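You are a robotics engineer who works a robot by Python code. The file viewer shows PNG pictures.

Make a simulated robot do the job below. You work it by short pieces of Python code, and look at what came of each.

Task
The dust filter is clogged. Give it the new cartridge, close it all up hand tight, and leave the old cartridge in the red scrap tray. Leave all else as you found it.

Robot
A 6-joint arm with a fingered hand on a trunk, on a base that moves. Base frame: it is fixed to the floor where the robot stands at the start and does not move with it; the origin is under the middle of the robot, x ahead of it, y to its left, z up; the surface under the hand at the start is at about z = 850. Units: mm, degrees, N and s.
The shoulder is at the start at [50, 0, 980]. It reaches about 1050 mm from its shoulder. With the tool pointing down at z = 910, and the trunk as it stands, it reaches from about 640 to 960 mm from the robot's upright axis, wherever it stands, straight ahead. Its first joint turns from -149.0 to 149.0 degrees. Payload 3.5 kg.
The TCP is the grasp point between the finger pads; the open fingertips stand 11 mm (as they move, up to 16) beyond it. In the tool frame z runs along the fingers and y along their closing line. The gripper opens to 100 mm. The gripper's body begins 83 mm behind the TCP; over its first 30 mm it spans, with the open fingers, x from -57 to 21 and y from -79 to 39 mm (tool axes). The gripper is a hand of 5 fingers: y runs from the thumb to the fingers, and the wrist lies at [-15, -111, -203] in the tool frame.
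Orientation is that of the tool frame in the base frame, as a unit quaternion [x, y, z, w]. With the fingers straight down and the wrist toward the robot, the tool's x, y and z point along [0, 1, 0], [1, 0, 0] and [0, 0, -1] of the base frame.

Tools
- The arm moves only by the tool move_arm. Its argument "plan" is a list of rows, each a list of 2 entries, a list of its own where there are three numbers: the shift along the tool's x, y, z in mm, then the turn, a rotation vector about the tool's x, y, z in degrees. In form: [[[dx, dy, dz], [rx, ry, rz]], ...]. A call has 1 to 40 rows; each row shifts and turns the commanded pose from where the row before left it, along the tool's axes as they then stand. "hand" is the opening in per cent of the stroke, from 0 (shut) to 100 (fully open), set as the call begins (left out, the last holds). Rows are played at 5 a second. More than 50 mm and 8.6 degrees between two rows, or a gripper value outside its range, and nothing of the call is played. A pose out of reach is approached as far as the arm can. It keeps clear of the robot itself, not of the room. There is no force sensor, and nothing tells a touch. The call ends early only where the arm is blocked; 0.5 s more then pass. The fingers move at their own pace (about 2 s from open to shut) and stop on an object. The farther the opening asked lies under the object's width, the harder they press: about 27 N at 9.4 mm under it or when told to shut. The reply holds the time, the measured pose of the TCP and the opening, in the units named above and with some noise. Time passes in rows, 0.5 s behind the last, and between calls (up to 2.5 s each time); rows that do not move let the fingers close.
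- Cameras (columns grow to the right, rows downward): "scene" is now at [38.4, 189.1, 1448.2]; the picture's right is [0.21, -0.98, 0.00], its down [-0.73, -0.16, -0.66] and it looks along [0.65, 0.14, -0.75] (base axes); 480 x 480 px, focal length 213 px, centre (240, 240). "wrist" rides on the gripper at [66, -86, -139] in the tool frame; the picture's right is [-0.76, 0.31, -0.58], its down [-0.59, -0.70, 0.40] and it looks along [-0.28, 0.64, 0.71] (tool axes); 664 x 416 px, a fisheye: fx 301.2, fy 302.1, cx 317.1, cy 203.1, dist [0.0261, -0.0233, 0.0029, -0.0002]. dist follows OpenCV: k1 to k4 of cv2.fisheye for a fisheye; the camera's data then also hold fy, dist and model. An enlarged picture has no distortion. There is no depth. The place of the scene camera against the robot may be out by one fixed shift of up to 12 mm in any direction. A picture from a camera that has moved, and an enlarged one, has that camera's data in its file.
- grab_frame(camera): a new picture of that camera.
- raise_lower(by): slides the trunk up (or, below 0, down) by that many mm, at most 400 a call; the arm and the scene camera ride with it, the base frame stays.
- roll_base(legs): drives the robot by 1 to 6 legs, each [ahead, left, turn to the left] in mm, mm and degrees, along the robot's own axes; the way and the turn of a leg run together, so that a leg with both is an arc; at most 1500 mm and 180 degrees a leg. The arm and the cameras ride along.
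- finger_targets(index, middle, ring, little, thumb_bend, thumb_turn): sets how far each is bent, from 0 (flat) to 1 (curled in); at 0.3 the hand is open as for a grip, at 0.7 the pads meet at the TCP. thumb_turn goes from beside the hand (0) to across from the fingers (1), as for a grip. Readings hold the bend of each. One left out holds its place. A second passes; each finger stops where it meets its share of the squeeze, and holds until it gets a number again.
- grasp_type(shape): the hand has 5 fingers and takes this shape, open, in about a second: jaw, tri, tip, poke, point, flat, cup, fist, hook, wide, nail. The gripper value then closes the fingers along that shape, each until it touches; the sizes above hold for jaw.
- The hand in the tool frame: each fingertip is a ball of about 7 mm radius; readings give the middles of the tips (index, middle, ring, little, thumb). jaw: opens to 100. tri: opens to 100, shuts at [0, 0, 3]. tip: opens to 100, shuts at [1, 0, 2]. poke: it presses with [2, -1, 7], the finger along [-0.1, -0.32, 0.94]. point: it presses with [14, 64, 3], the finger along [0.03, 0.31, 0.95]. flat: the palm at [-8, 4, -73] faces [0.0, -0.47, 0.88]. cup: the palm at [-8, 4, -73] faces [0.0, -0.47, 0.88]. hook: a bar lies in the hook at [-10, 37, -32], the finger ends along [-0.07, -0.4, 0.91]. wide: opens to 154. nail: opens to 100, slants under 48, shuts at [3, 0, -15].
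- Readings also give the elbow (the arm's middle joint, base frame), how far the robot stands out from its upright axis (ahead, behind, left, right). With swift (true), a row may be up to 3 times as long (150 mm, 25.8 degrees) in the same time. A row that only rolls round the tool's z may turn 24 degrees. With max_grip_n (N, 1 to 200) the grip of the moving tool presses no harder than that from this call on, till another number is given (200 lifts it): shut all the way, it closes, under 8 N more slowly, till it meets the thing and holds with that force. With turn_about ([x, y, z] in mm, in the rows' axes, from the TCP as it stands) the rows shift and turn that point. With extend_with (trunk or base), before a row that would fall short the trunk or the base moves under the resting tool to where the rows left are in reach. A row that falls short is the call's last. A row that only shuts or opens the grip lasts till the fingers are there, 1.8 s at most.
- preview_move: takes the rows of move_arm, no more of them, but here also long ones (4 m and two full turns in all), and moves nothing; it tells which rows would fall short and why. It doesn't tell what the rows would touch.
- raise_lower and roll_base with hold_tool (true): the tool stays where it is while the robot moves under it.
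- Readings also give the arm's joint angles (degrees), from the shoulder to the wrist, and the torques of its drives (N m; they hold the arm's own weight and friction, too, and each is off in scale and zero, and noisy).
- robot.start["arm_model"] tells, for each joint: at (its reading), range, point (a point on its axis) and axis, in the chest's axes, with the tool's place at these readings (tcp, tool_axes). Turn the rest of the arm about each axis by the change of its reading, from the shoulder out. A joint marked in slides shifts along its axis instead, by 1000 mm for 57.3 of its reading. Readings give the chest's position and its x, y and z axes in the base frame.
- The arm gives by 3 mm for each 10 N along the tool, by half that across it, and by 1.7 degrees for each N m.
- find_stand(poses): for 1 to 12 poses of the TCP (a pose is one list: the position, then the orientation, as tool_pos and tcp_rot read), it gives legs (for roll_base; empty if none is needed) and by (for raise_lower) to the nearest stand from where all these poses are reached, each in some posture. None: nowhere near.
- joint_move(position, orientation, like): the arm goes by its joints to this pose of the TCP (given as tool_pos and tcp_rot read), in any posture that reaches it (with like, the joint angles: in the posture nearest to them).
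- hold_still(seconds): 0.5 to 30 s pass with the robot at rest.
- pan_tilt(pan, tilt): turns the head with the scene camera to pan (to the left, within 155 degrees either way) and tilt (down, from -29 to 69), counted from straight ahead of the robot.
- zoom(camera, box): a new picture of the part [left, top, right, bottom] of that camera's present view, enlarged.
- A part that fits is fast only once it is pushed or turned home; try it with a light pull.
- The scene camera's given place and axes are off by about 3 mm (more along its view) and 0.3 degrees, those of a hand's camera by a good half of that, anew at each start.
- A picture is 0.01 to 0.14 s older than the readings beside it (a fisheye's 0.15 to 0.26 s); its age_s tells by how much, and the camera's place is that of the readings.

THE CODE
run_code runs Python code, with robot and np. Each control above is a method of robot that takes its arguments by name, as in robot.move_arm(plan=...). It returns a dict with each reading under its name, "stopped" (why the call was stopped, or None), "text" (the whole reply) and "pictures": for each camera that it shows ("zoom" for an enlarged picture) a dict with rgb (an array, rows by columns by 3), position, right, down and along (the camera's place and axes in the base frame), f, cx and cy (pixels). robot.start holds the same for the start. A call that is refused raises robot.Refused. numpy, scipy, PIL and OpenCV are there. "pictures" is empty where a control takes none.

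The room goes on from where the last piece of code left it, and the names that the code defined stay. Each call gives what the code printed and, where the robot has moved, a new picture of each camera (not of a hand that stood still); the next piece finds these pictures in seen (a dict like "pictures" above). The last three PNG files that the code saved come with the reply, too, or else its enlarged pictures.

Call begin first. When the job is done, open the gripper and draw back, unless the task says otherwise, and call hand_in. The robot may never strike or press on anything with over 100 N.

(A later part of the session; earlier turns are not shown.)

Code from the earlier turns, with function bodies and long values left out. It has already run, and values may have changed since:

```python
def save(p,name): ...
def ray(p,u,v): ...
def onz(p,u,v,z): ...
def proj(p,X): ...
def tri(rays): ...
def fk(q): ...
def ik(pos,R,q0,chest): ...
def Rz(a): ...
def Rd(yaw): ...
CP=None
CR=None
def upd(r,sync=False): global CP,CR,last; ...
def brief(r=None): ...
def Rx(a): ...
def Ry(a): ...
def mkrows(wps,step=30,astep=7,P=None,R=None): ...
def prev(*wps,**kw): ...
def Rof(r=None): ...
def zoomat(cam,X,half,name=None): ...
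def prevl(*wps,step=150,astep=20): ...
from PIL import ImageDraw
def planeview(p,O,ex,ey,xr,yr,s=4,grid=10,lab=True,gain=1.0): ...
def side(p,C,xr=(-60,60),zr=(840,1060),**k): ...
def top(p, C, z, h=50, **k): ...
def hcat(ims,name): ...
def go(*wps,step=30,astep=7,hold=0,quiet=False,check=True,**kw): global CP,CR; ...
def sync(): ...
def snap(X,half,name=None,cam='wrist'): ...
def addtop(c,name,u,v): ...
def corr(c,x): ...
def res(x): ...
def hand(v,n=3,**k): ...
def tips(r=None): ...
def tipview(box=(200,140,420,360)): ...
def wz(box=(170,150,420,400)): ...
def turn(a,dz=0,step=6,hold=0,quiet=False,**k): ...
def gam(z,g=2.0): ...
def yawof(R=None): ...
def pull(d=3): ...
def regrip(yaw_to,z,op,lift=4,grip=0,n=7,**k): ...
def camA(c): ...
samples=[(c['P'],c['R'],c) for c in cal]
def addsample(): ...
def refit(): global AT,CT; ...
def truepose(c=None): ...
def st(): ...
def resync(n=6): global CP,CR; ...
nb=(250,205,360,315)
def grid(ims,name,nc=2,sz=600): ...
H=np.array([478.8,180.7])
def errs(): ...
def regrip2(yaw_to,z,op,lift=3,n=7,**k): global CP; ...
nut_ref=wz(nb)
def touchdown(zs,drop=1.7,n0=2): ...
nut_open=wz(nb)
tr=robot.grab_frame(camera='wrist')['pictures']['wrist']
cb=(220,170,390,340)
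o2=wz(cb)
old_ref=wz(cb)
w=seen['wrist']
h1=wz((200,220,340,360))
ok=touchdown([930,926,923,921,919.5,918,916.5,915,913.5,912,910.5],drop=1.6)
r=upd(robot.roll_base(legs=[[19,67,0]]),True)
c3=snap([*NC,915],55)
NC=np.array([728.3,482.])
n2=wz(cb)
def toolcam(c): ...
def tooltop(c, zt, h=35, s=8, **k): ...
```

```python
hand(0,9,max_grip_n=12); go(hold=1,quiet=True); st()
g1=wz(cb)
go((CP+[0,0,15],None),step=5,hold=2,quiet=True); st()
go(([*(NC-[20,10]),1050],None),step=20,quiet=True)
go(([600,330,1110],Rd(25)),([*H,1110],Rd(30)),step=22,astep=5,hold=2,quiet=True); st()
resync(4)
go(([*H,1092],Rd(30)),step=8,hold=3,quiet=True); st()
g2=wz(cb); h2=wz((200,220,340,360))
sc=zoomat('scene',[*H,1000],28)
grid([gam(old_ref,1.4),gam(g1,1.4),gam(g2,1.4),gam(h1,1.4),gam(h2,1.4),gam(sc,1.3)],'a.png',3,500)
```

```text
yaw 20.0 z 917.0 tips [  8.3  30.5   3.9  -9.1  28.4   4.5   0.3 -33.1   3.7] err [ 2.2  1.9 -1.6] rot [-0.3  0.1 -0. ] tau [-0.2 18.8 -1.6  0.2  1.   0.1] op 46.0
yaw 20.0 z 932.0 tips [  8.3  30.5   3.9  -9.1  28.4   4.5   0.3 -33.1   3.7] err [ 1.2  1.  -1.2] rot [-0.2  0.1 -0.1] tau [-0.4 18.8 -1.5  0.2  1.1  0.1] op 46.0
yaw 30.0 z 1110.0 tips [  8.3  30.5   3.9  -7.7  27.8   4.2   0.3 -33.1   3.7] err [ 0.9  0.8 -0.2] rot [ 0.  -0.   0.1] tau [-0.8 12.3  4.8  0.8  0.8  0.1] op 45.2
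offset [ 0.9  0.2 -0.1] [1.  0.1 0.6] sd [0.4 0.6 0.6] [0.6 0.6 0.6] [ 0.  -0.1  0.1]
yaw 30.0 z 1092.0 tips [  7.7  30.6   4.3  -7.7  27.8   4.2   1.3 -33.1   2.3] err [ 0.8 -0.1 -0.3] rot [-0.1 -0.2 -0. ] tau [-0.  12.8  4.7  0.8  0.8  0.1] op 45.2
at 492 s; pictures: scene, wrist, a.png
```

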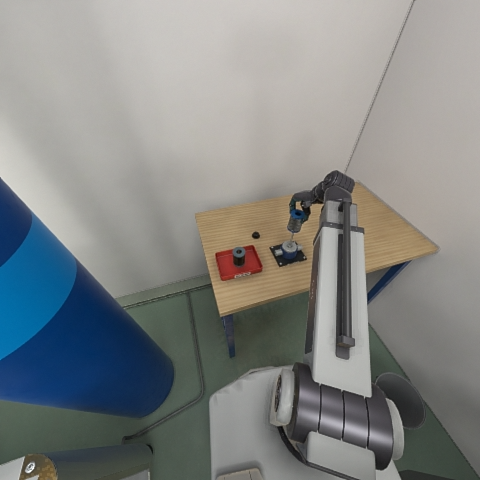

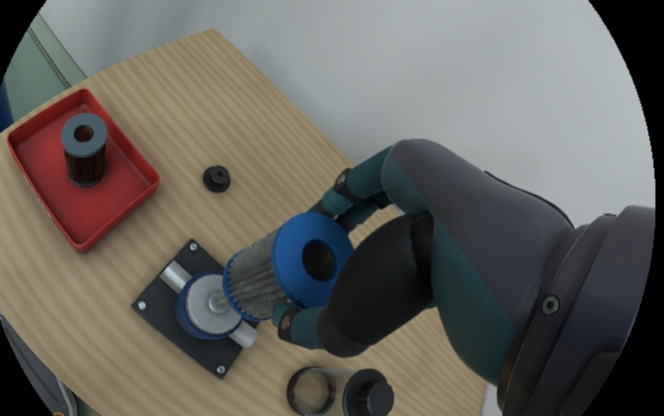

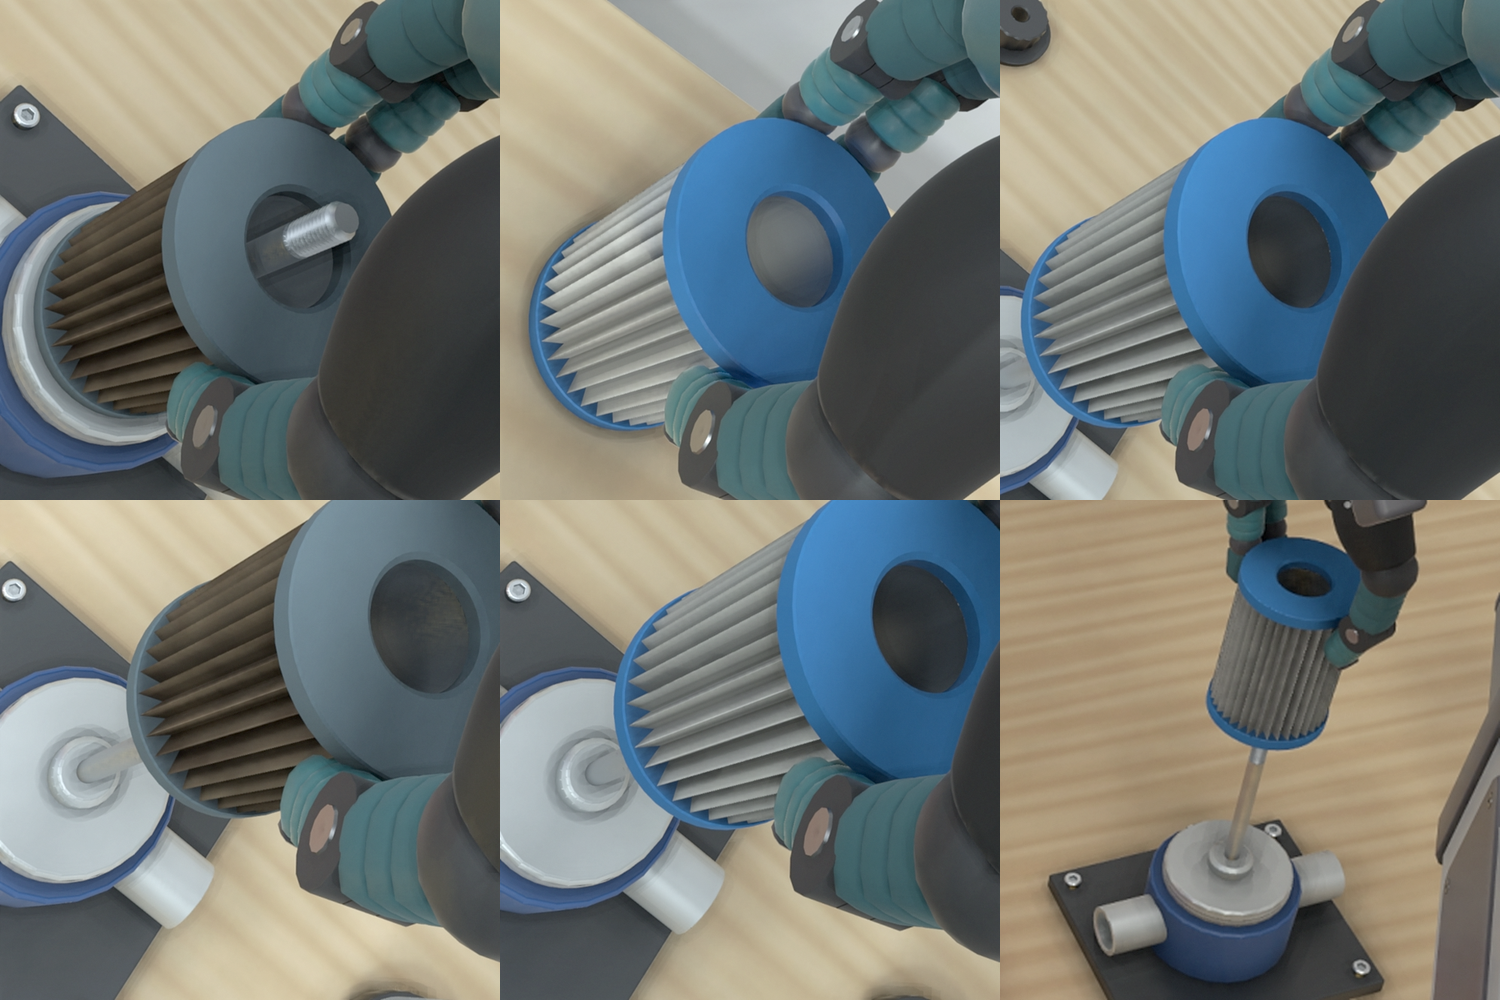

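```python
def circ(im,h,s,cx,cy,r,col='red'):
    d=ImageDraw.Draw(im); u=(cx+h)*s; v=(h-cy)*s; d.ellipse([u-r*s,v-r*s,u+r*s,v+r*s],outline=col); return im
ims=[]
for c in (old_ref,g1,g2):
    ims.append(circ(tooltop(c,-13.7,h=36,s=7,gain=1.4),36,7,0,-2,28))
for c in (old_ref,g1,g2):
    ims.append(circ(tooltop(c,64.5,h=36,s=7,gain=1.4),36,7,0,-2,28))
grid(ims,'a.png',3,504)
hcat([top(c,H,912,h=45,s=6) for c in (h1,h2)],'b.png')
```

```text
at 492 s; pictures: a.png, b.png
```

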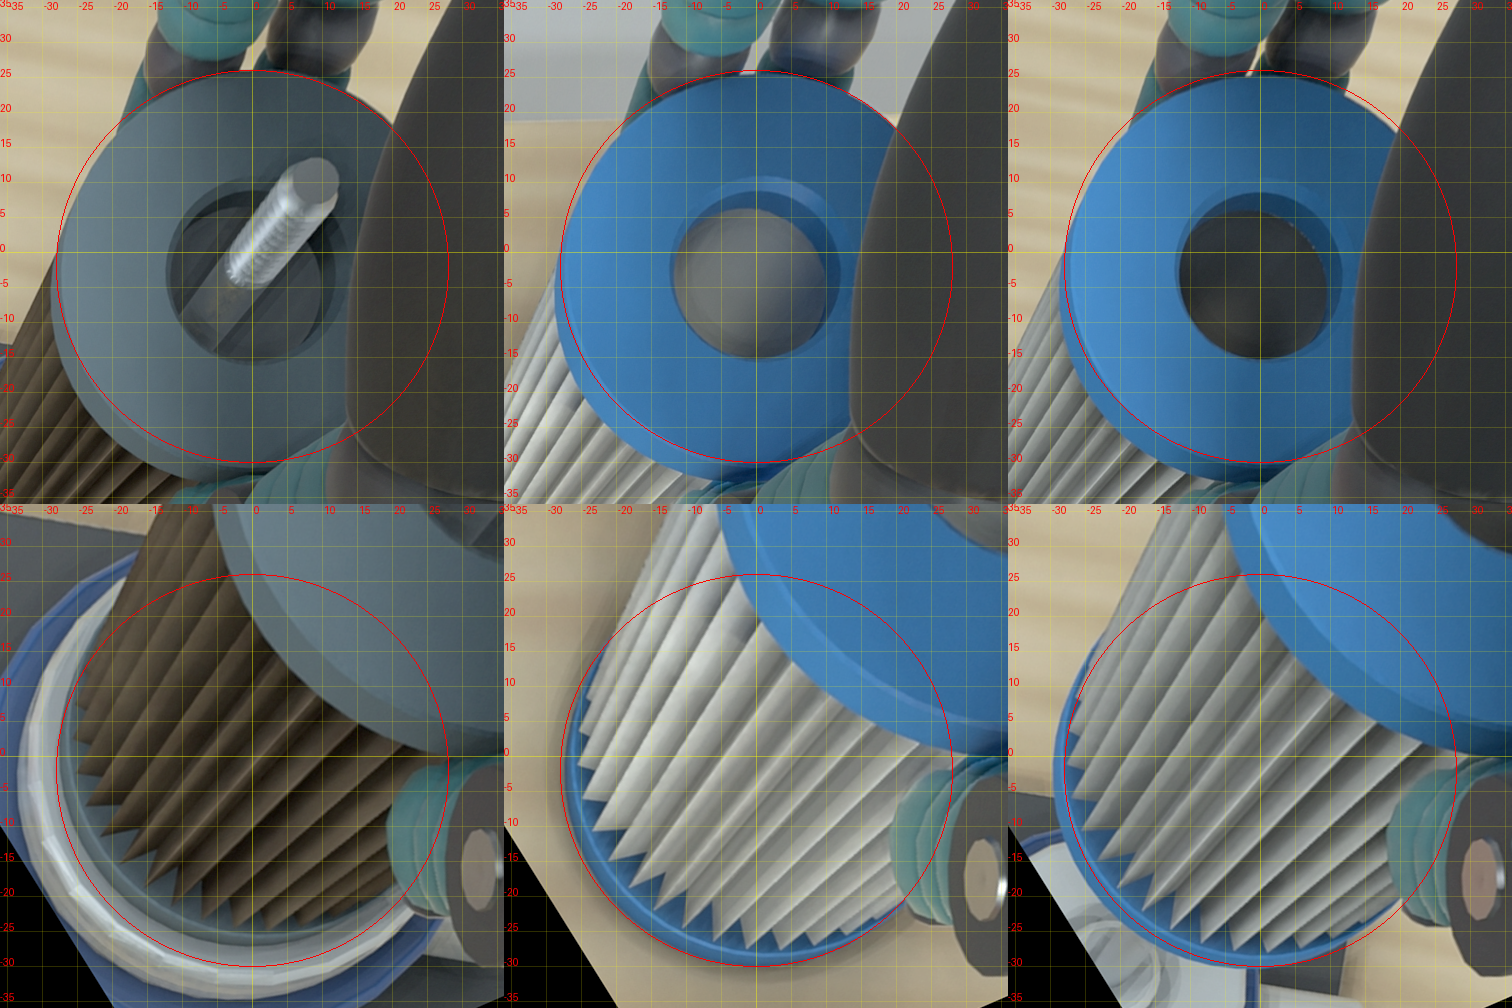

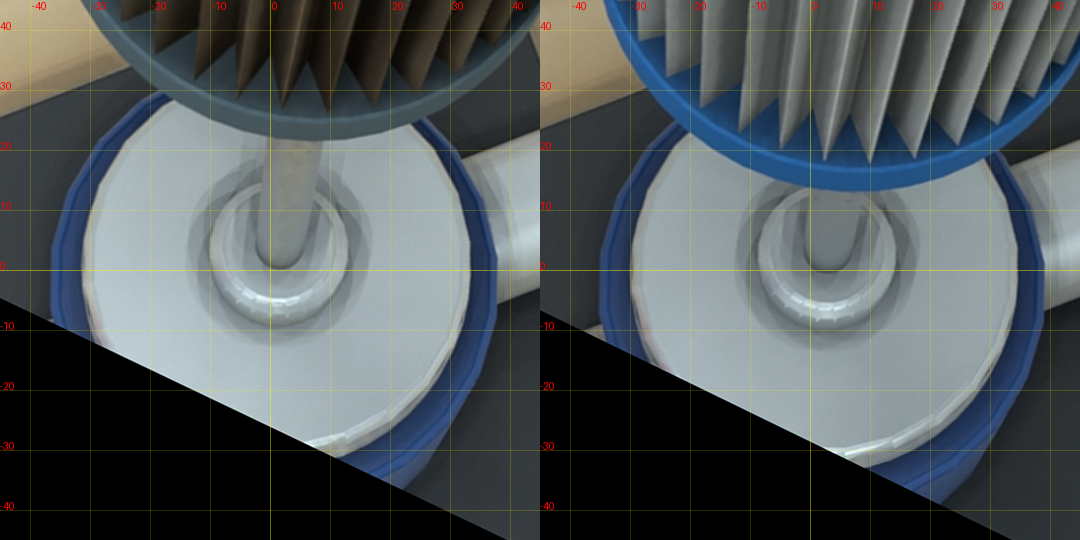

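```python
Hc=np.array([479.3,179.9])
go(([*Hc,1085],None),step=5,quiet=True)
go(([*Hc,1065],None),step=4,hold=1,quiet=True); st()
go(([*Hc,992],None),step=8,hold=3,quiet=True); st()
g3=wz((200,200,370,370))
ims=[circ(tooltop(g3,64.5,h=42,s=7,gain=1.4),42,7,0,0,28),circ(tooltop(g3,64.5+14,h=42,s=7,gain=1.4),42,7,0,0,33),gam(zoomat('scene',[*H,950],22),1.3)]
grid(ims,'a.png',3,588)
```

```text
yaw 30.0 z 1065.0 tips [  9.1  28.8   3.4  -8.5  27.4   3.5   0.2 -32.7   2.6] err [1.8 0.5 0. ] rot [-0.1 -0.1  0.2] tau [-0.4 12.7  2.8  0.8  0.8  0.1] op 45.2
yaw 30.0 z 992.0 tips [  9.1  28.8   3.4  -8.5  27.4   3.5   0.2 -32.7   2.6] err [ 0.2 -0.9  0.9] rot [ 0.1 -0.1  0. ] tau [ 0.  13.4 -0.4  0.8  0.6  0.1] op 45.2
at 496 s; pictures: scene, wrist, a.png
```

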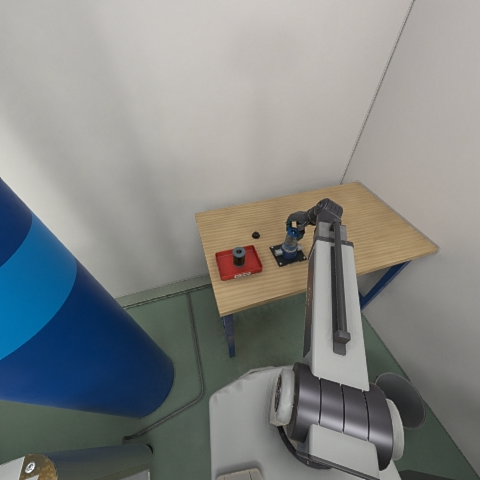

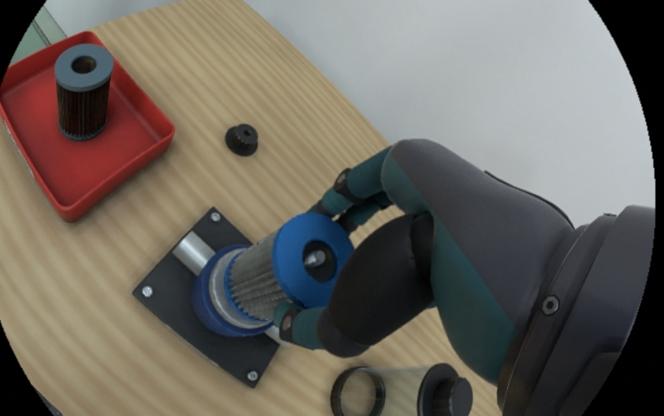

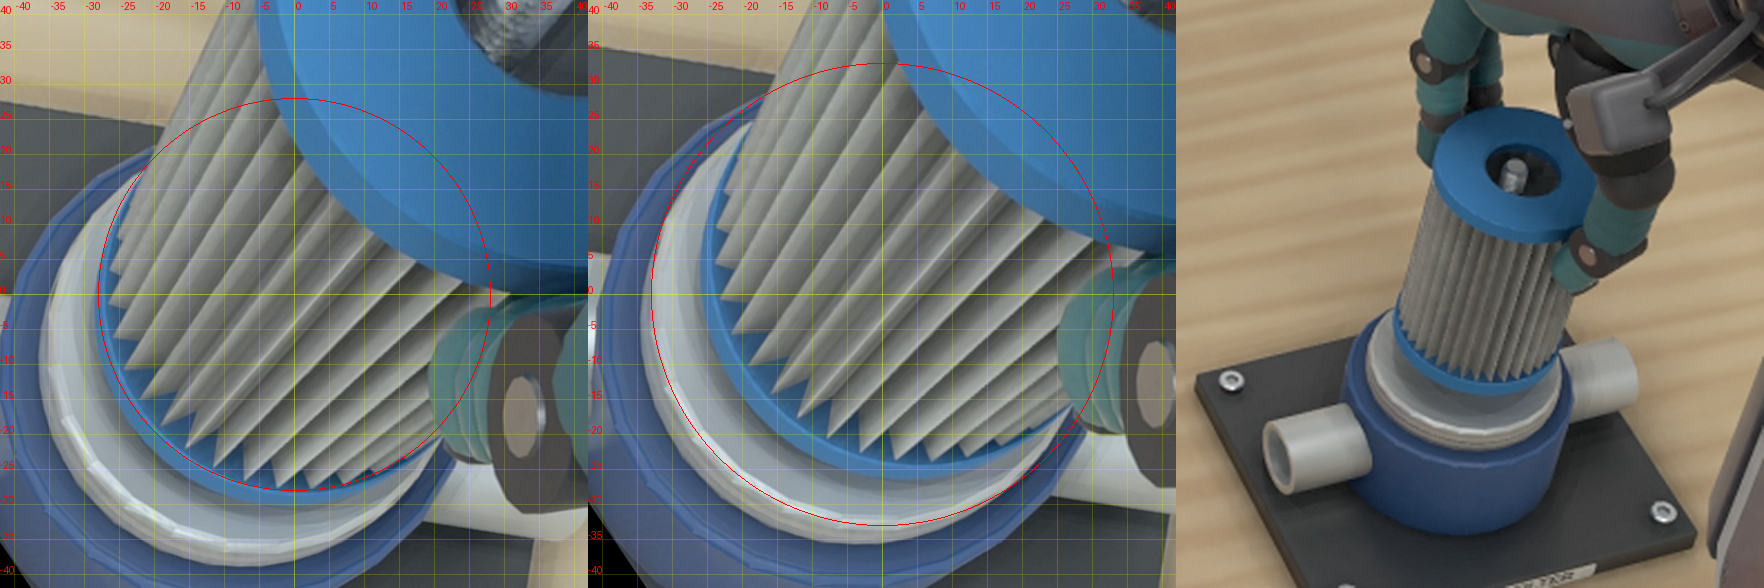

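```python
Hc=Hc+1.2*CR[:2,1]
go(([*Hc,991],None),quiet=True,check=False)
ok=touchdown([990,988,986,984,982,980.5,979,977.5,976,974.5],drop=1.9)
g4=wz((200,200,370,370))
ims=[circ(tooltop(o2,64.5,h=42,s=7,gain=1.4),42,7,0,0,28),circ(tooltop(g4,64.5,h=42,s=7,gain=1.4),42,7,0,0,28),gam(zoomat('scene',[*H,950],22),1.3)]
grid(ims,'a.png',3,588)
```

```text
yaw 30.0 z 990.0 tips [  9.1  28.8   3.4  -8.5  27.4   3.5   0.2 -32.7   2.6] err [-1.3 -0.  -0.7] rot [-0.  -0.1  0.2] tau [-0.2 12.7  0.1  0.9  0.7  0.1] op 45.2
yaw 30.0 z 988.0 tips [  9.1  28.8   3.4  -8.5  27.4   3.5   0.2 -32.7   2.6] err [-1.9  0.6  0.3] rot [-0.1 -0.1  0.1] tau [ 0.  12.7 -0.6  0.8  0.7  0. ] op 45.2
yaw 30.0 z 986.0 tips [  9.1  28.8   3.4  -8.5  27.4   3.5   0.2 -32.7   2.6] err [-0.8 -0.8 -0.4] rot [ 0.  -0.1 -0.1] tau [-0.2 12.3  0.   0.8  0.9 -0. ] op 45.2
yaw 30.0 z 984.0 tips [  9.1  28.8   3.4  -8.5  27.4   3.5   0.2 -32.7   2.6] err [-1.1  0.2 -0.8] rot [ 0.  -0.2  0.1] tau [-0.1 12.5 -0.2  0.8  0.8  0. ] op 45.2
yaw 30.0 z 982.0 tips [  9.1  28.8   3.4  -8.5  27.4   3.5   0.2 -32.7   2.6] err [ 0.8 -1.1 -0.3] rot [ 0.  -0.1  0.1] tau [-0.4 12.9 -0.5  0.9  0.8  0.1] op 45.2
yaw 30.0 z 980.5 tips [  9.1  28.8   3.4  -8.5  27.4   3.5   0.2 -32.7   2.6] err [-0.4  0.1  0.5] rot [-0.  -0.1  0.1] tau [-0.9 12.5 -0.2  0.8  0.6  0.2] op 45.6
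yaw 30.0 z 979.0 tips [  9.1  28.8   3.4  -8.5  27.4   3.5   0.2 -32.7   2.6] err [0.3 1.  0.3] rot [ 0.  -0.2  0. ] tau [-0.7 11.9 -0.4  0.9  0.8  0.1] op 45.6
yaw 30.0 z 977.5 tips [  9.1  28.8   3.4  -8.5  27.4   3.5   0.2 -32.7   2.6] err [-0.1 -0.1 -0.4] rot [-0.  -0.1  0.1] tau [-0.1 11.8 -1.1  0.9  0.7  0.1] op 45.6
yaw 30.0 z 976.0 tips [  9.1  28.8   3.4  -8.5  27.4   3.5   0.2 -32.7   2.6] err [-0.5 -0.6  0.9] rot [-0. -0.  0.] tau [-0.5 11.5 -0.7  0.7  0.7  0. ] op 45.6
yaw 30.0 z 974.5 tips [  8.7  29.9   3.5  -8.5  27.4   3.5   0.2 -32.7   2.6] err [-0.2 -0.9  1.9] rot [-0. -0.  0.] tau [ 0.2 10.9 -0.7  0.1  0.4  0.1] op 45.5
at 503 s; pictures: scene, wrist, a.png
```

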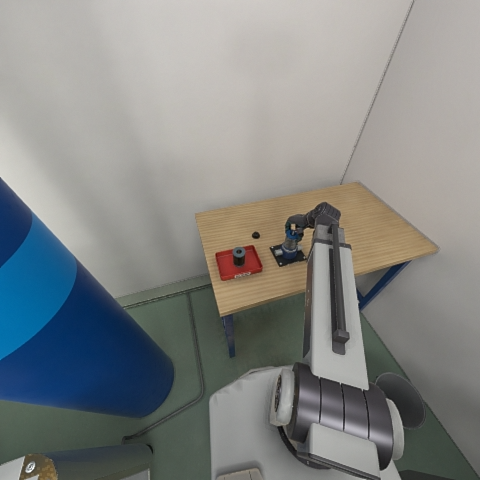

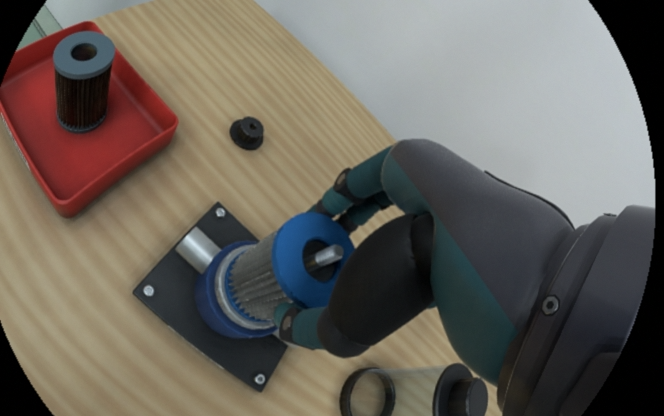

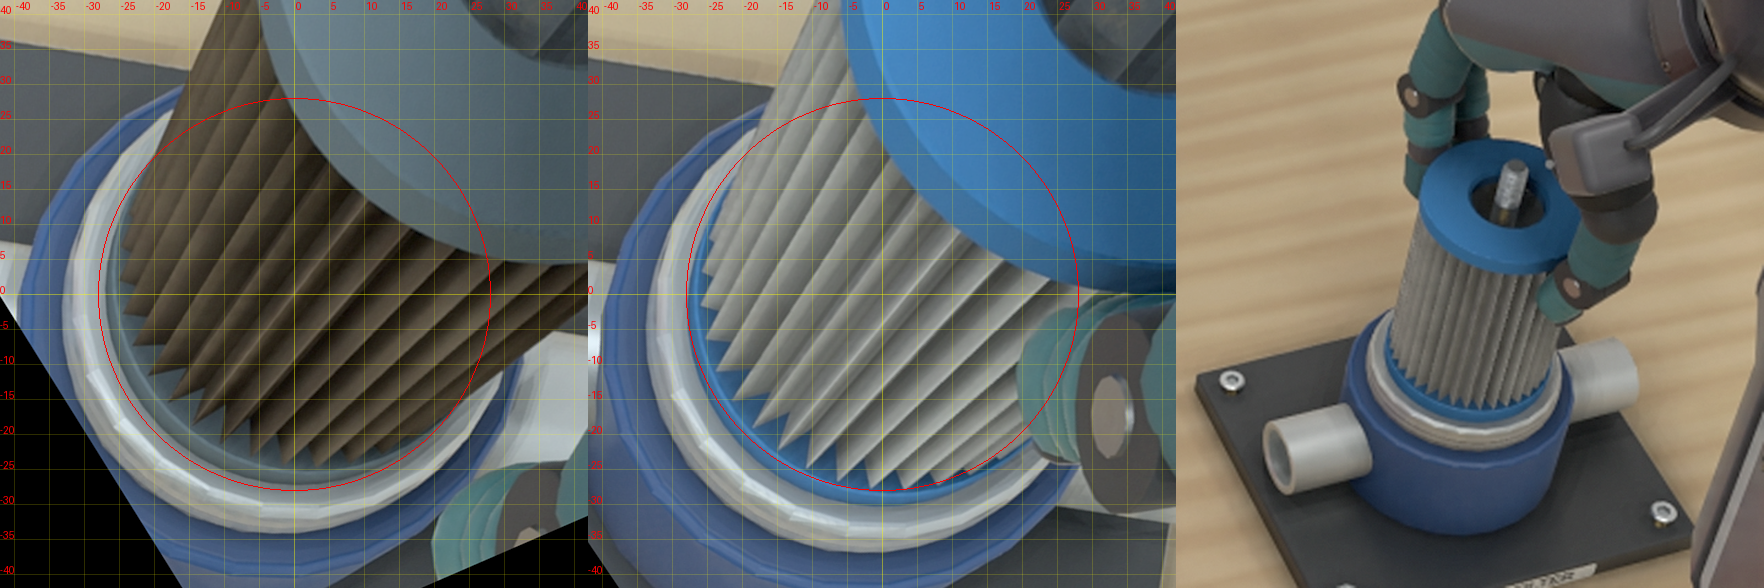

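```python
go(([*Hc,973],None),step=2,hold=1,quiet=True,check=False); st()
go(([*Hc,975.5],None),step=2,hold=1,quiet=True,check=False); st()
hand(80,8); go(hold=1,quiet=True)
rel=wz(cb)
go(([*H,1022],None),step=10,quiet=True)
resync(4)
go(([*H,1020],Rd(30)),quiet=True)
def ideal(c):
    d=dict(c); A=CR@AT; d['position']=CP+CR@CT; d['right'],d['down'],d['along']=A.T; return d
ims=[];ims2=[]
for y in (55,15,-25,-65,-110):
    turn(y-yawof(),step=8,hold=3,quiet=True)
    st(); c=wz((235,200,355,320))
    ims.append(top(ideal(c),H,1008,h=12,s=15,grid=2,gain=1.2)); ims2.append(top(ideal(c),H,992,h=30,s=6,grid=5,gain=1.2))
grid(ims+ims2,'a.png',5,360)
grid([gam(o2,1.3),gam(rel,1.3)],'b.png')
```

```text
yaw 30.0 z 973.0 tips [  8.7  29.9   3.5  -8.5  27.4   3.5   0.2 -32.7   2.6] err [-0.4  1.5  3.2] rot [ 0.1 -0.1  0.1] tau [ 0.3  9.4 -1.2 -0.  -0.1  0.1] op 45.7
yaw 30.0 z 975.5 tips [  8.7  29.9   3.5  -8.5  27.4   3.5   0.2 -32.7   2.6] err [-0.2  1.5  0.9] rot [ 0.  -0.   0.1] tau [-0.2 11.  -0.5  0.6  0.4  0.1] op 45.7
offset [ 0.1  0.3 -0.1] [-1.1  0.3  0.1] sd [0.3 0.7 1. ] [0.1 0.7 0.5] [-0.1 -0.1  0. ]
yaw 55.0 z 1020.0 tips [  9.3  47.5   3.5  -8.6  47.2   3.2  -0.4 -48.4   3.2] err [-0.7 -1.1 -0.8] rot [-0.   0.4 -0. ] tau [ 0.1 13.2  1.4  1.   0.4  0.1] op 79.8
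yaw 15.0 z 1020.0 tips [  9.3  47.5   3.5  -8.6  47.2   3.2  -0.4 -48.4   3.2] err [ 0.4 -2.1 -0.7] rot [-0.3  0.1  0.1] tau [-0.2 11.8  1.3  0.6  0.9  0. ] op 79.8
yaw -25.0 z 1020.0 tips [  9.3  47.5   3.5  -8.6  47.2   3.2  -0.4 -48.4   3.2] err [ 1.4 -0.1 -0.3] rot [ 0.2  0.4 -0.1] tau [-0.5 11.6  1.3 -0.2  0.9  0. ] op 79.8
yaw -65.0 z 1020.0 tips [  9.3  47.5   3.5  -8.6  47.2   3.2  -0.4 -48.4   3.2] err [-0.1 -1.3 -0.5] rot [-0.2  0.3  0. ] tau [-0.4 13.2  1.2 -0.8  0.2 -0. ] op 79.8
yaw -110.0 z 1020.0 tips [  9.3  47.5   3.5  -8.6  47.2   3.2  -0.4 -48.4   3.2] err [ 0.8 -0.9 -0.5] rot [-0.1  0.3 -0.2] tau [-0.4 13.8  1.2 -0.7 -0.3  0. ] op 79.8
at 520 s; pictures: scene, wrist, a.png, b.png
```

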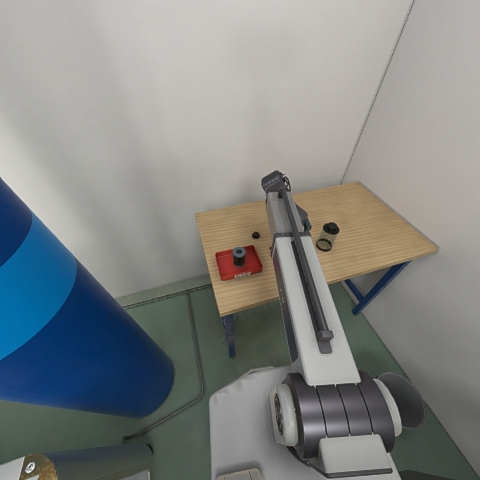

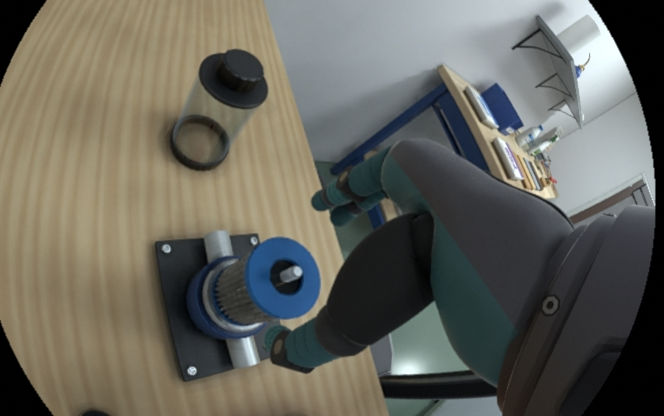

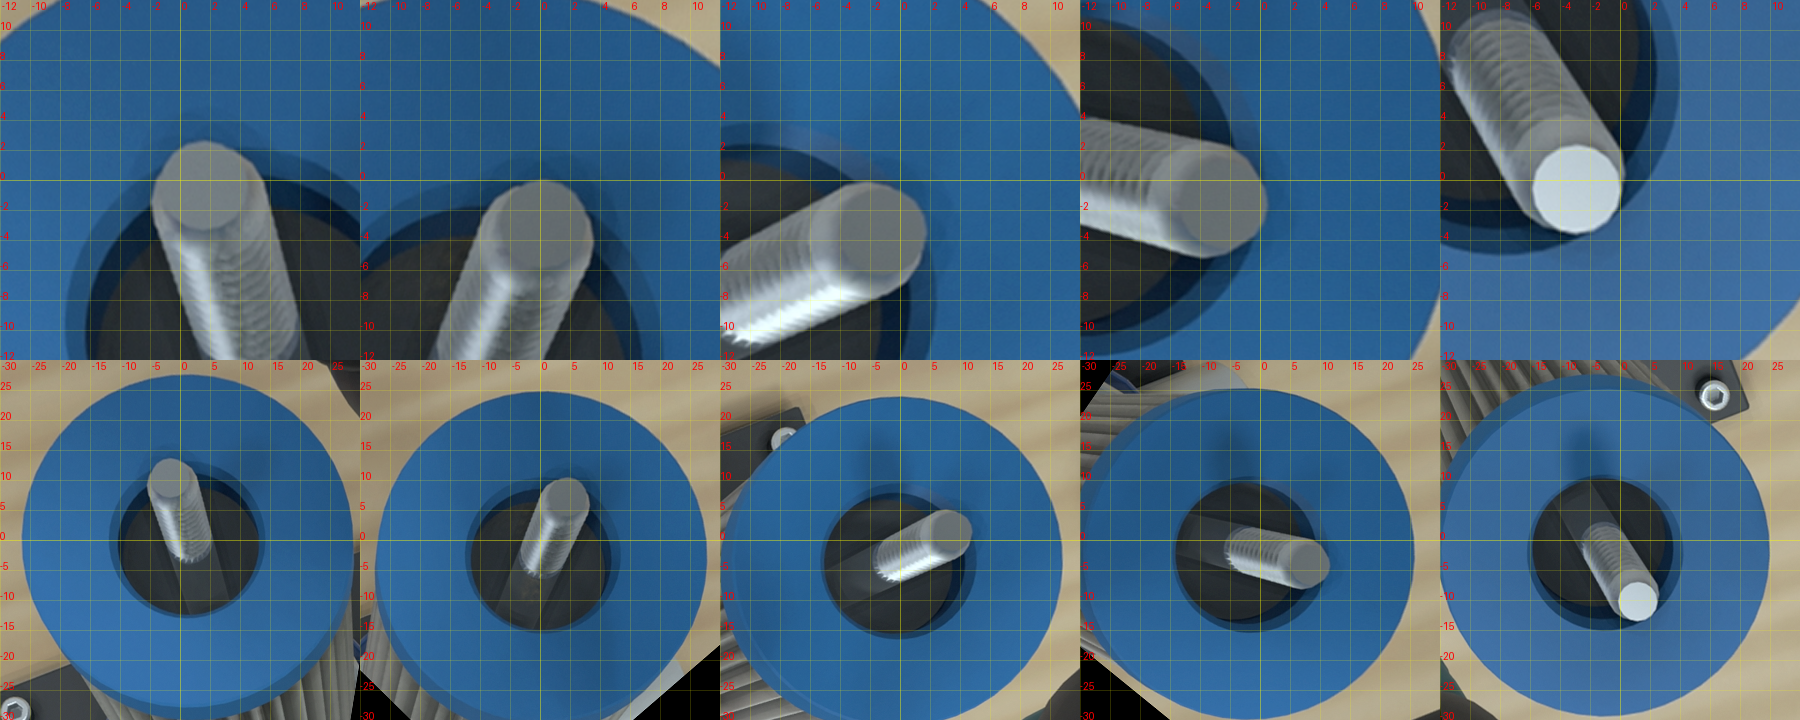

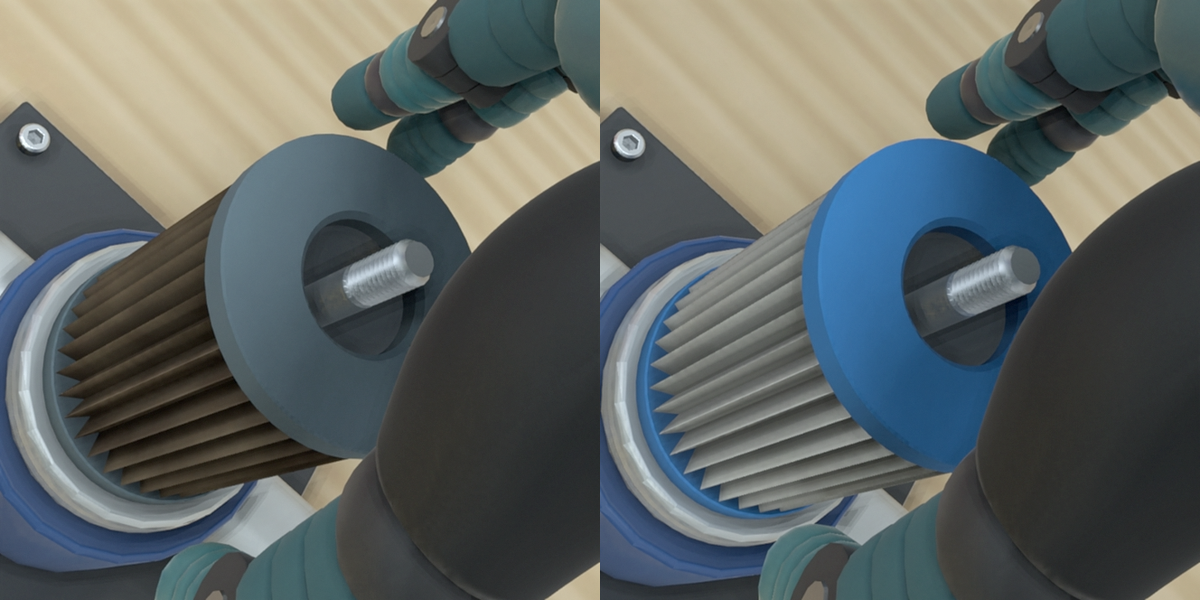

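```python
H=np.array([478.5,181.2])
go(([*H,1060],None),quiet=True)
turn(130,step=8,quiet=True)
hand(52,1)
NP=np.array([588.,334.5])
go(([*NP,1060],Rd(20)),([*NP,900],None),quiet=True,hold=1); st()
go(([*NP,868.5],None),step=8,hold=3,quiet=True); st()
c=wz(nb)
hcat([tooltop(q,-2.5,h=25,s=10,gain=1.6) for q in (nut_ref,nut_open,c)],'a.png')
```

```text
yaw 20.0 z 900.0 tips [  8.4  32.7   4.7  -9.8  33.1   4.6  -0.2 -34.7   2.8] err [-0.6 -0.2 -0.5] rot [ 0.1  0.2 -0.1] tau [-0.5 14.6 -3.3  0.3  1.   0.1] op 52.0
yaw 20.0 z 868.5 tips [  8.4  32.7   4.7  -9.8  33.1   4.6  -0.2 -34.7   2.8] err [-0.1 -0.5 -0.7] rot [ 0.2  0.2 -0.1] tau [-0.2 14.9 -4.7  0.4  0.9  0.1] op 52.0
at 531 s; pictures: scene, wrist, a.png
```

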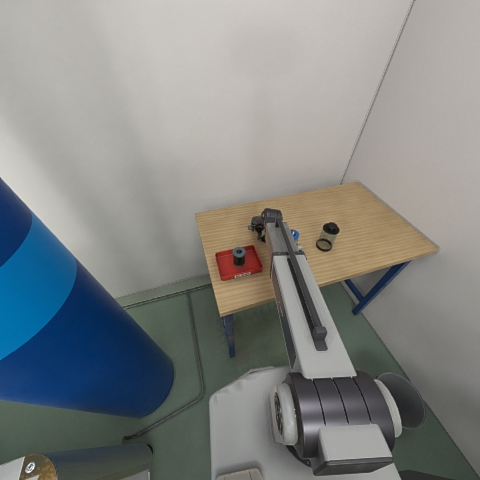

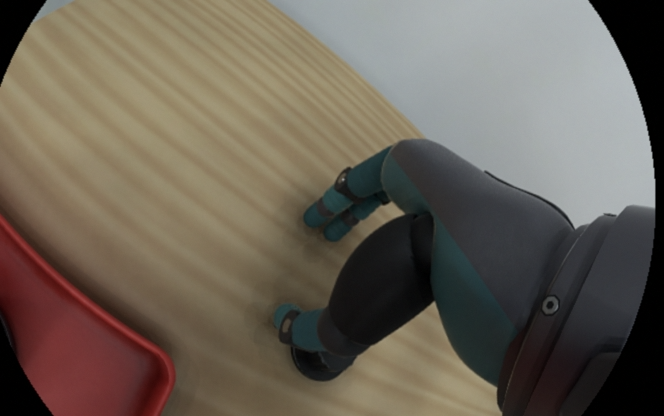

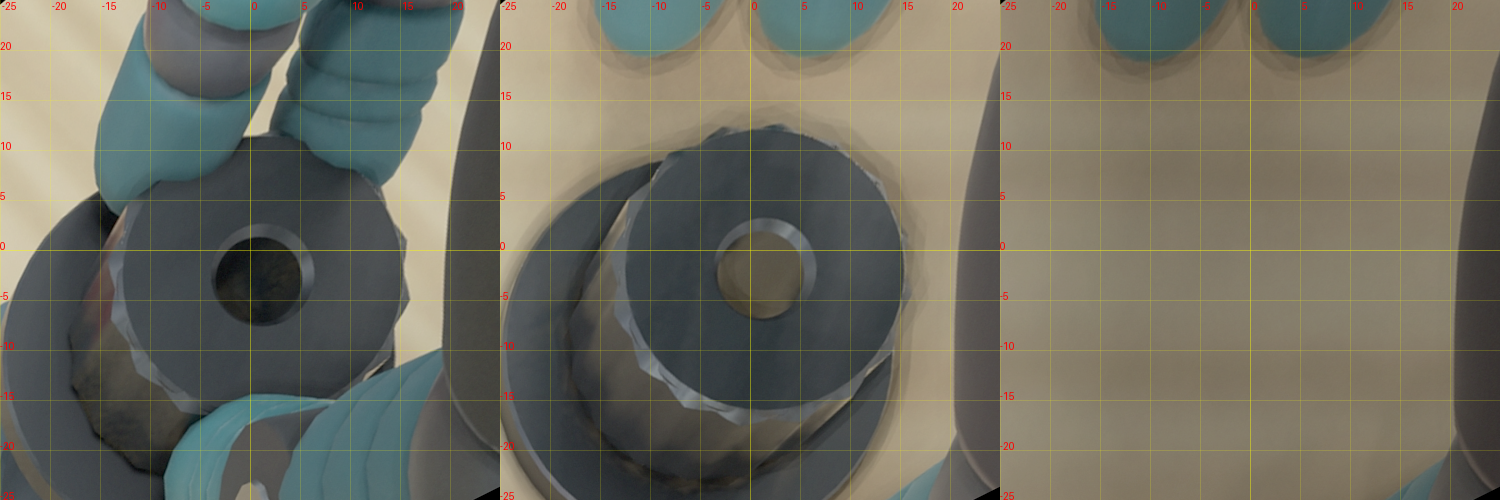

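```python
w2=seen['wrist']
print('after release',onz(tr,277,339,855))
print('old cartridge lift',onz(w,245,139,855))
print('now',onz(w2,321,358,855))
go(([*NP,940],None),step=10,hold=3,quiet=True); st()
w3=robot.grab_frame(camera='wrist')['pictures']['wrist']
hcat([top(q,NP,869,h=90,s=2.5,grid=20,gain=1.4) for q in (tr,w,w2,w3)],'a.png')
sc=zoomat('scene',[*NP,860],30,'b.png')
```

```text
after release [585.6 332.1 855. ]
old cartridge lift [586.3 332.  855. ]
now [559.1 283.8 855. ]
yaw 20.0 z 940.0 tips [  8.4  32.7   4.7  -9.8  33.1   4.6  -0.2 -34.7   2.8] err [-0.6 -0.6 -1.2] rot [ 0.1  0.2 -0.1] tau [-0.1 14.1 -1.7  0.4  0.9  0.1] op 52.0
at 534 s; pictures: scene, wrist, a.png, b.png
```

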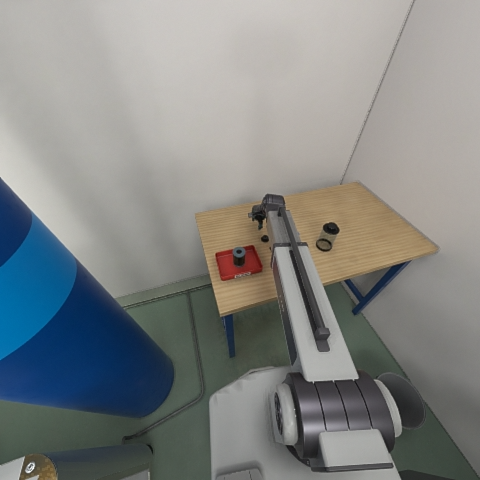

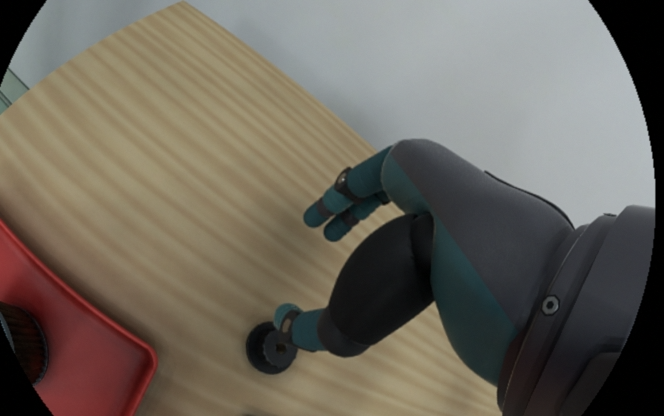

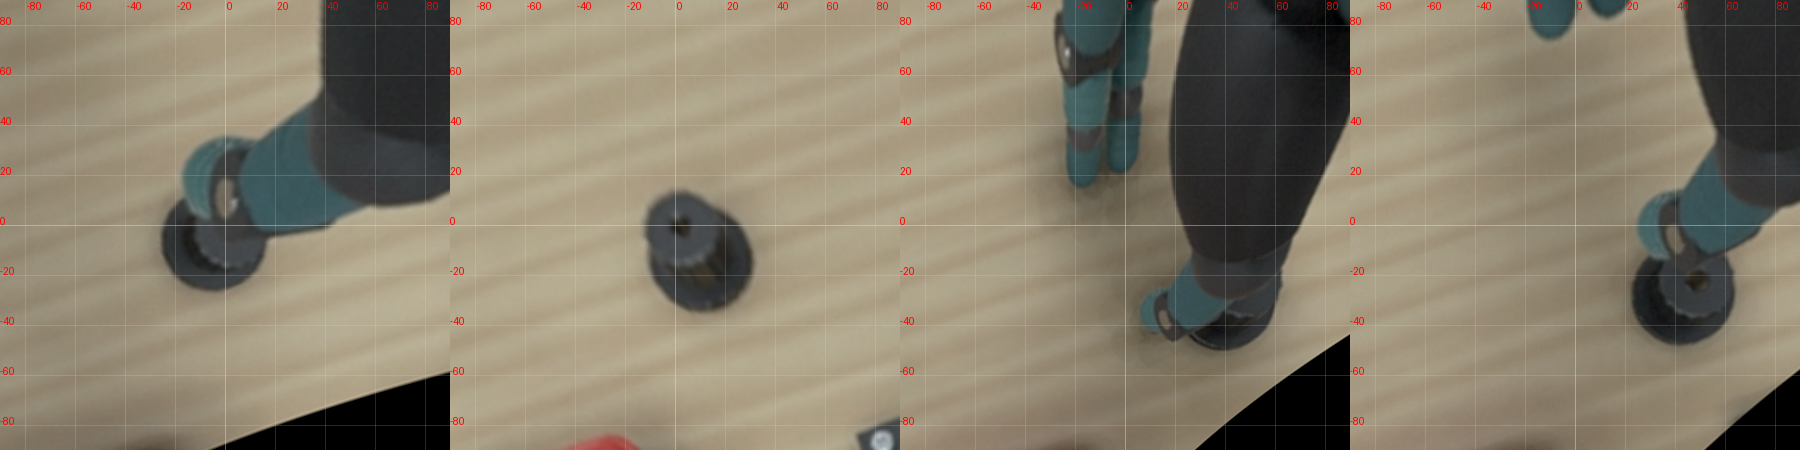

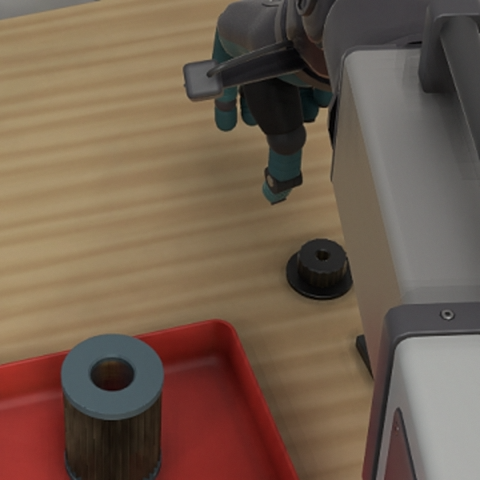

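```python
for P,R,c in samples[-32:]:
    y=yawof(R)
    if abs(y-30)<1 and abs(P[2]-976)<2.2: print('503s',P,onz(c,247,133,858))
    if abs(y-30)<1 and abs(P[2]-992)<1.5: print('496s',P,onz(c,241,140,858))
    if abs(y+110)<1: print('520s',P,proj(c,[588,334.5,852]),proj(c,[566,287,852]))
print('448s',onz(w,245,138,858))
go(([560,270,930],Rd(10)),hold=3,quiet=True)
ims=[]
for i in range(3):
    c=snap([566,287,860],45); ims.append(top(ideal(c),[566,287],869,h=35,s=7,grid=5,gain=1.6))
    upd(robot.hold_still(seconds=4))
hcat(ims,'a.png')
```

```text
496s [479.5 179.  992.2] [584.2 332.2 858. ]
503s [479.8 179.7 977. ] [585.4 332.7 858. ]
503s [479.2 181.9 977.4] [584.7 332.  858. ]
503s [479.4 181.6 977. ] [584.5 331.4 858. ]
503s [479.  180.4 976.2] [584.5 334.1 858. ]
503s [479.2 180.5 976.5] [584.4 334.1 858. ]
520s [ 479.4  181.4 1019.8] [[ 96.3 431.4]] [[121.  389.6]]
448s [584.7 331.8 858. ]
at 547 s; pictures: scene, wrist, a.png
```

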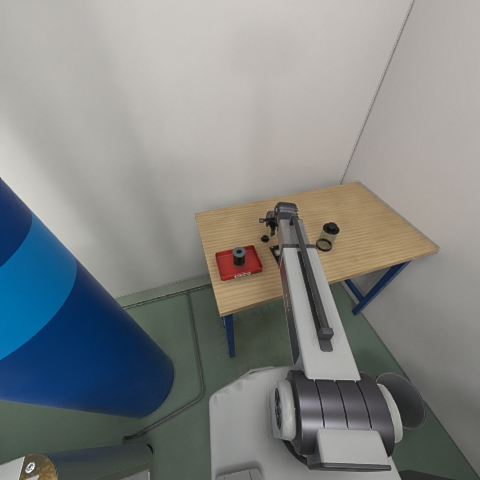

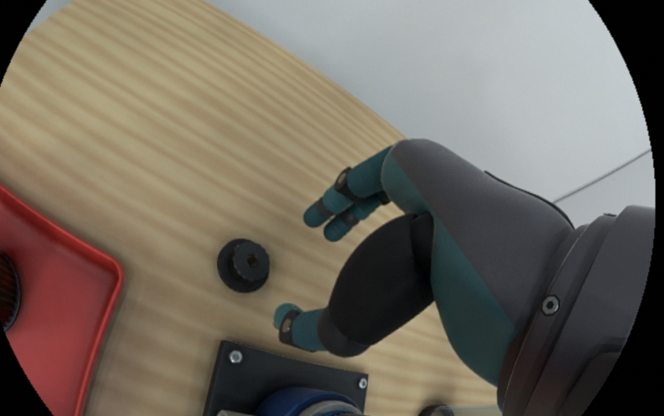

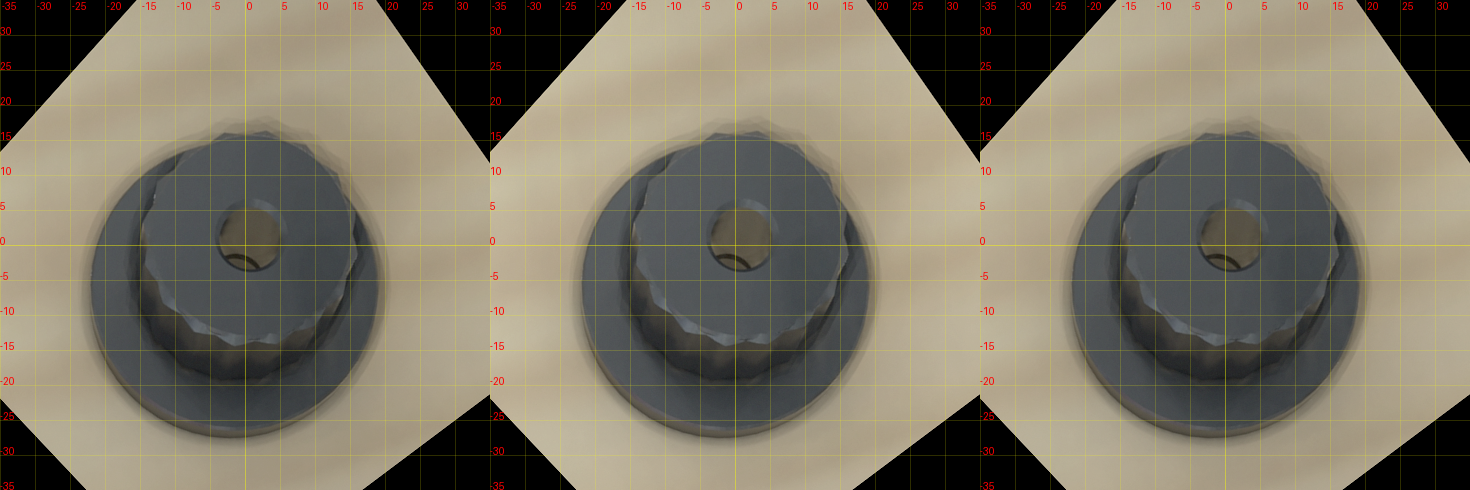

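```python
NP=np.array([568.8,286.8])
go(([*NP,930],Rd(-25)),astep=5,quiet=True)
go(([*NP,895],None),step=8,hold=3,quiet=True); st()
c=wz((235,205,360,330))
hcat([tooltop(c,24.5,h=30,s=9,gain=1.6)],'a.png')
```

```text
yaw -25.0 z 895.0 tips [  8.4  32.7   4.7  -9.8  33.1   4.6  -0.2 -34.7   2.8] err [ 2.2  0.4 -0.6] rot [-0.4  0.1 -0. ] tau [ 0.4 14.4 -3.6 -0.4  0.7  0.2] op 52.0
at 551 s; pictures: scene, wrist, a.png
```

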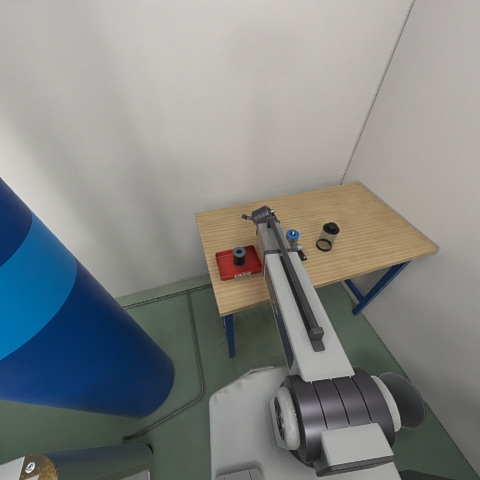

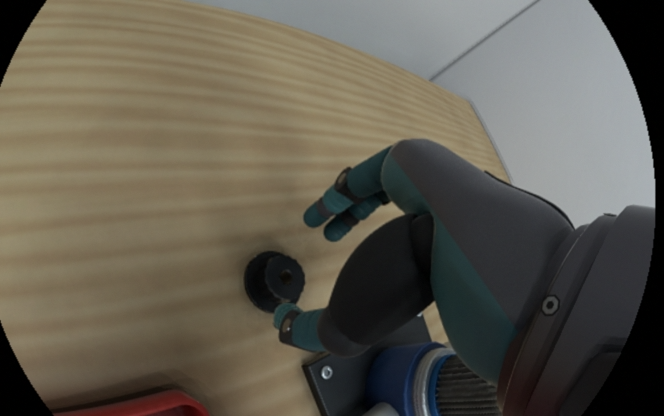

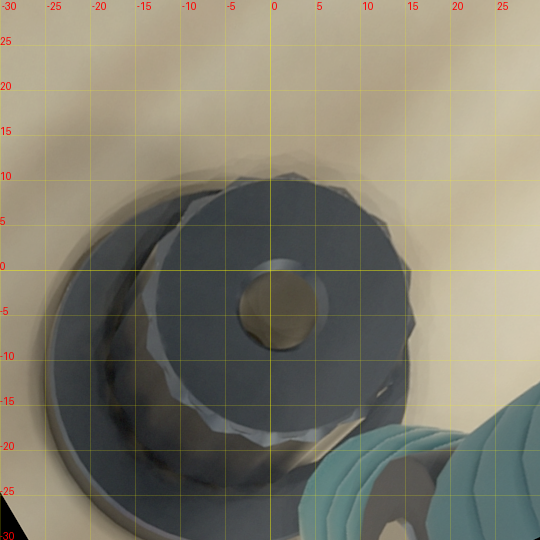

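```python
NP=NP-1.6*CR[:2,1]
go(([*NP,893],None),quiet=True,check=False)
go(([*NP,868.5],None),step=5,hold=3,quiet=True); st()
c0=wz(nb)
hand(0,8,max_grip_n=10); go(hold=1,quiet=True); st(); c1=wz(nb)
go((CP+[0,0,20],None),step=5,hold=3,quiet=True); st(); c2=wz(nb)
grid([tooltop(q,-2.5,h=28,s=8,gain=1.6) for q in (nut_ref,c0,c1,c2)]+[circ(tooltop(q,14.5,h=28,s=8,gain=1.6),28,8,1,-2,21.5) for q in (nut_ref,c0,c1,c2)],'a.png',4,448)
```

```text
yaw -25.0 z 868.5 tips [  8.4  32.7   4.7  -9.8  33.1   4.6  -0.2 -34.7   2.8] err [ 0.2  0.5 -0.3] rot [-0.4  0.2 -0. ] tau [-0.6 14.7 -4.3 -0.4  0.7  0.1] op 52.0
yaw -25.0 z 868.5 tips [  8.5  15.1   3.8  -9.3  15.2   4.3   0.4 -21.    2.8] err [-0.3 -0.3 -2.1] rot [-0.2  0.1 -0.1] tau [ 0.  13.7 -4.5 -0.4  0.6  0. ] op 20.8
yaw -25.0 z 888.5 tips [  8.5  15.1   3.8  -9.3  15.2   4.3   0.4 -21.    2.8] err [-0.3 -0.4 -0.4] rot [-0.2  0.1  0.1] tau [-0.  13.6 -3.2 -0.4  0.7  0.1] op 20.7
at 558 s; pictures: scene, wrist, a.png
```

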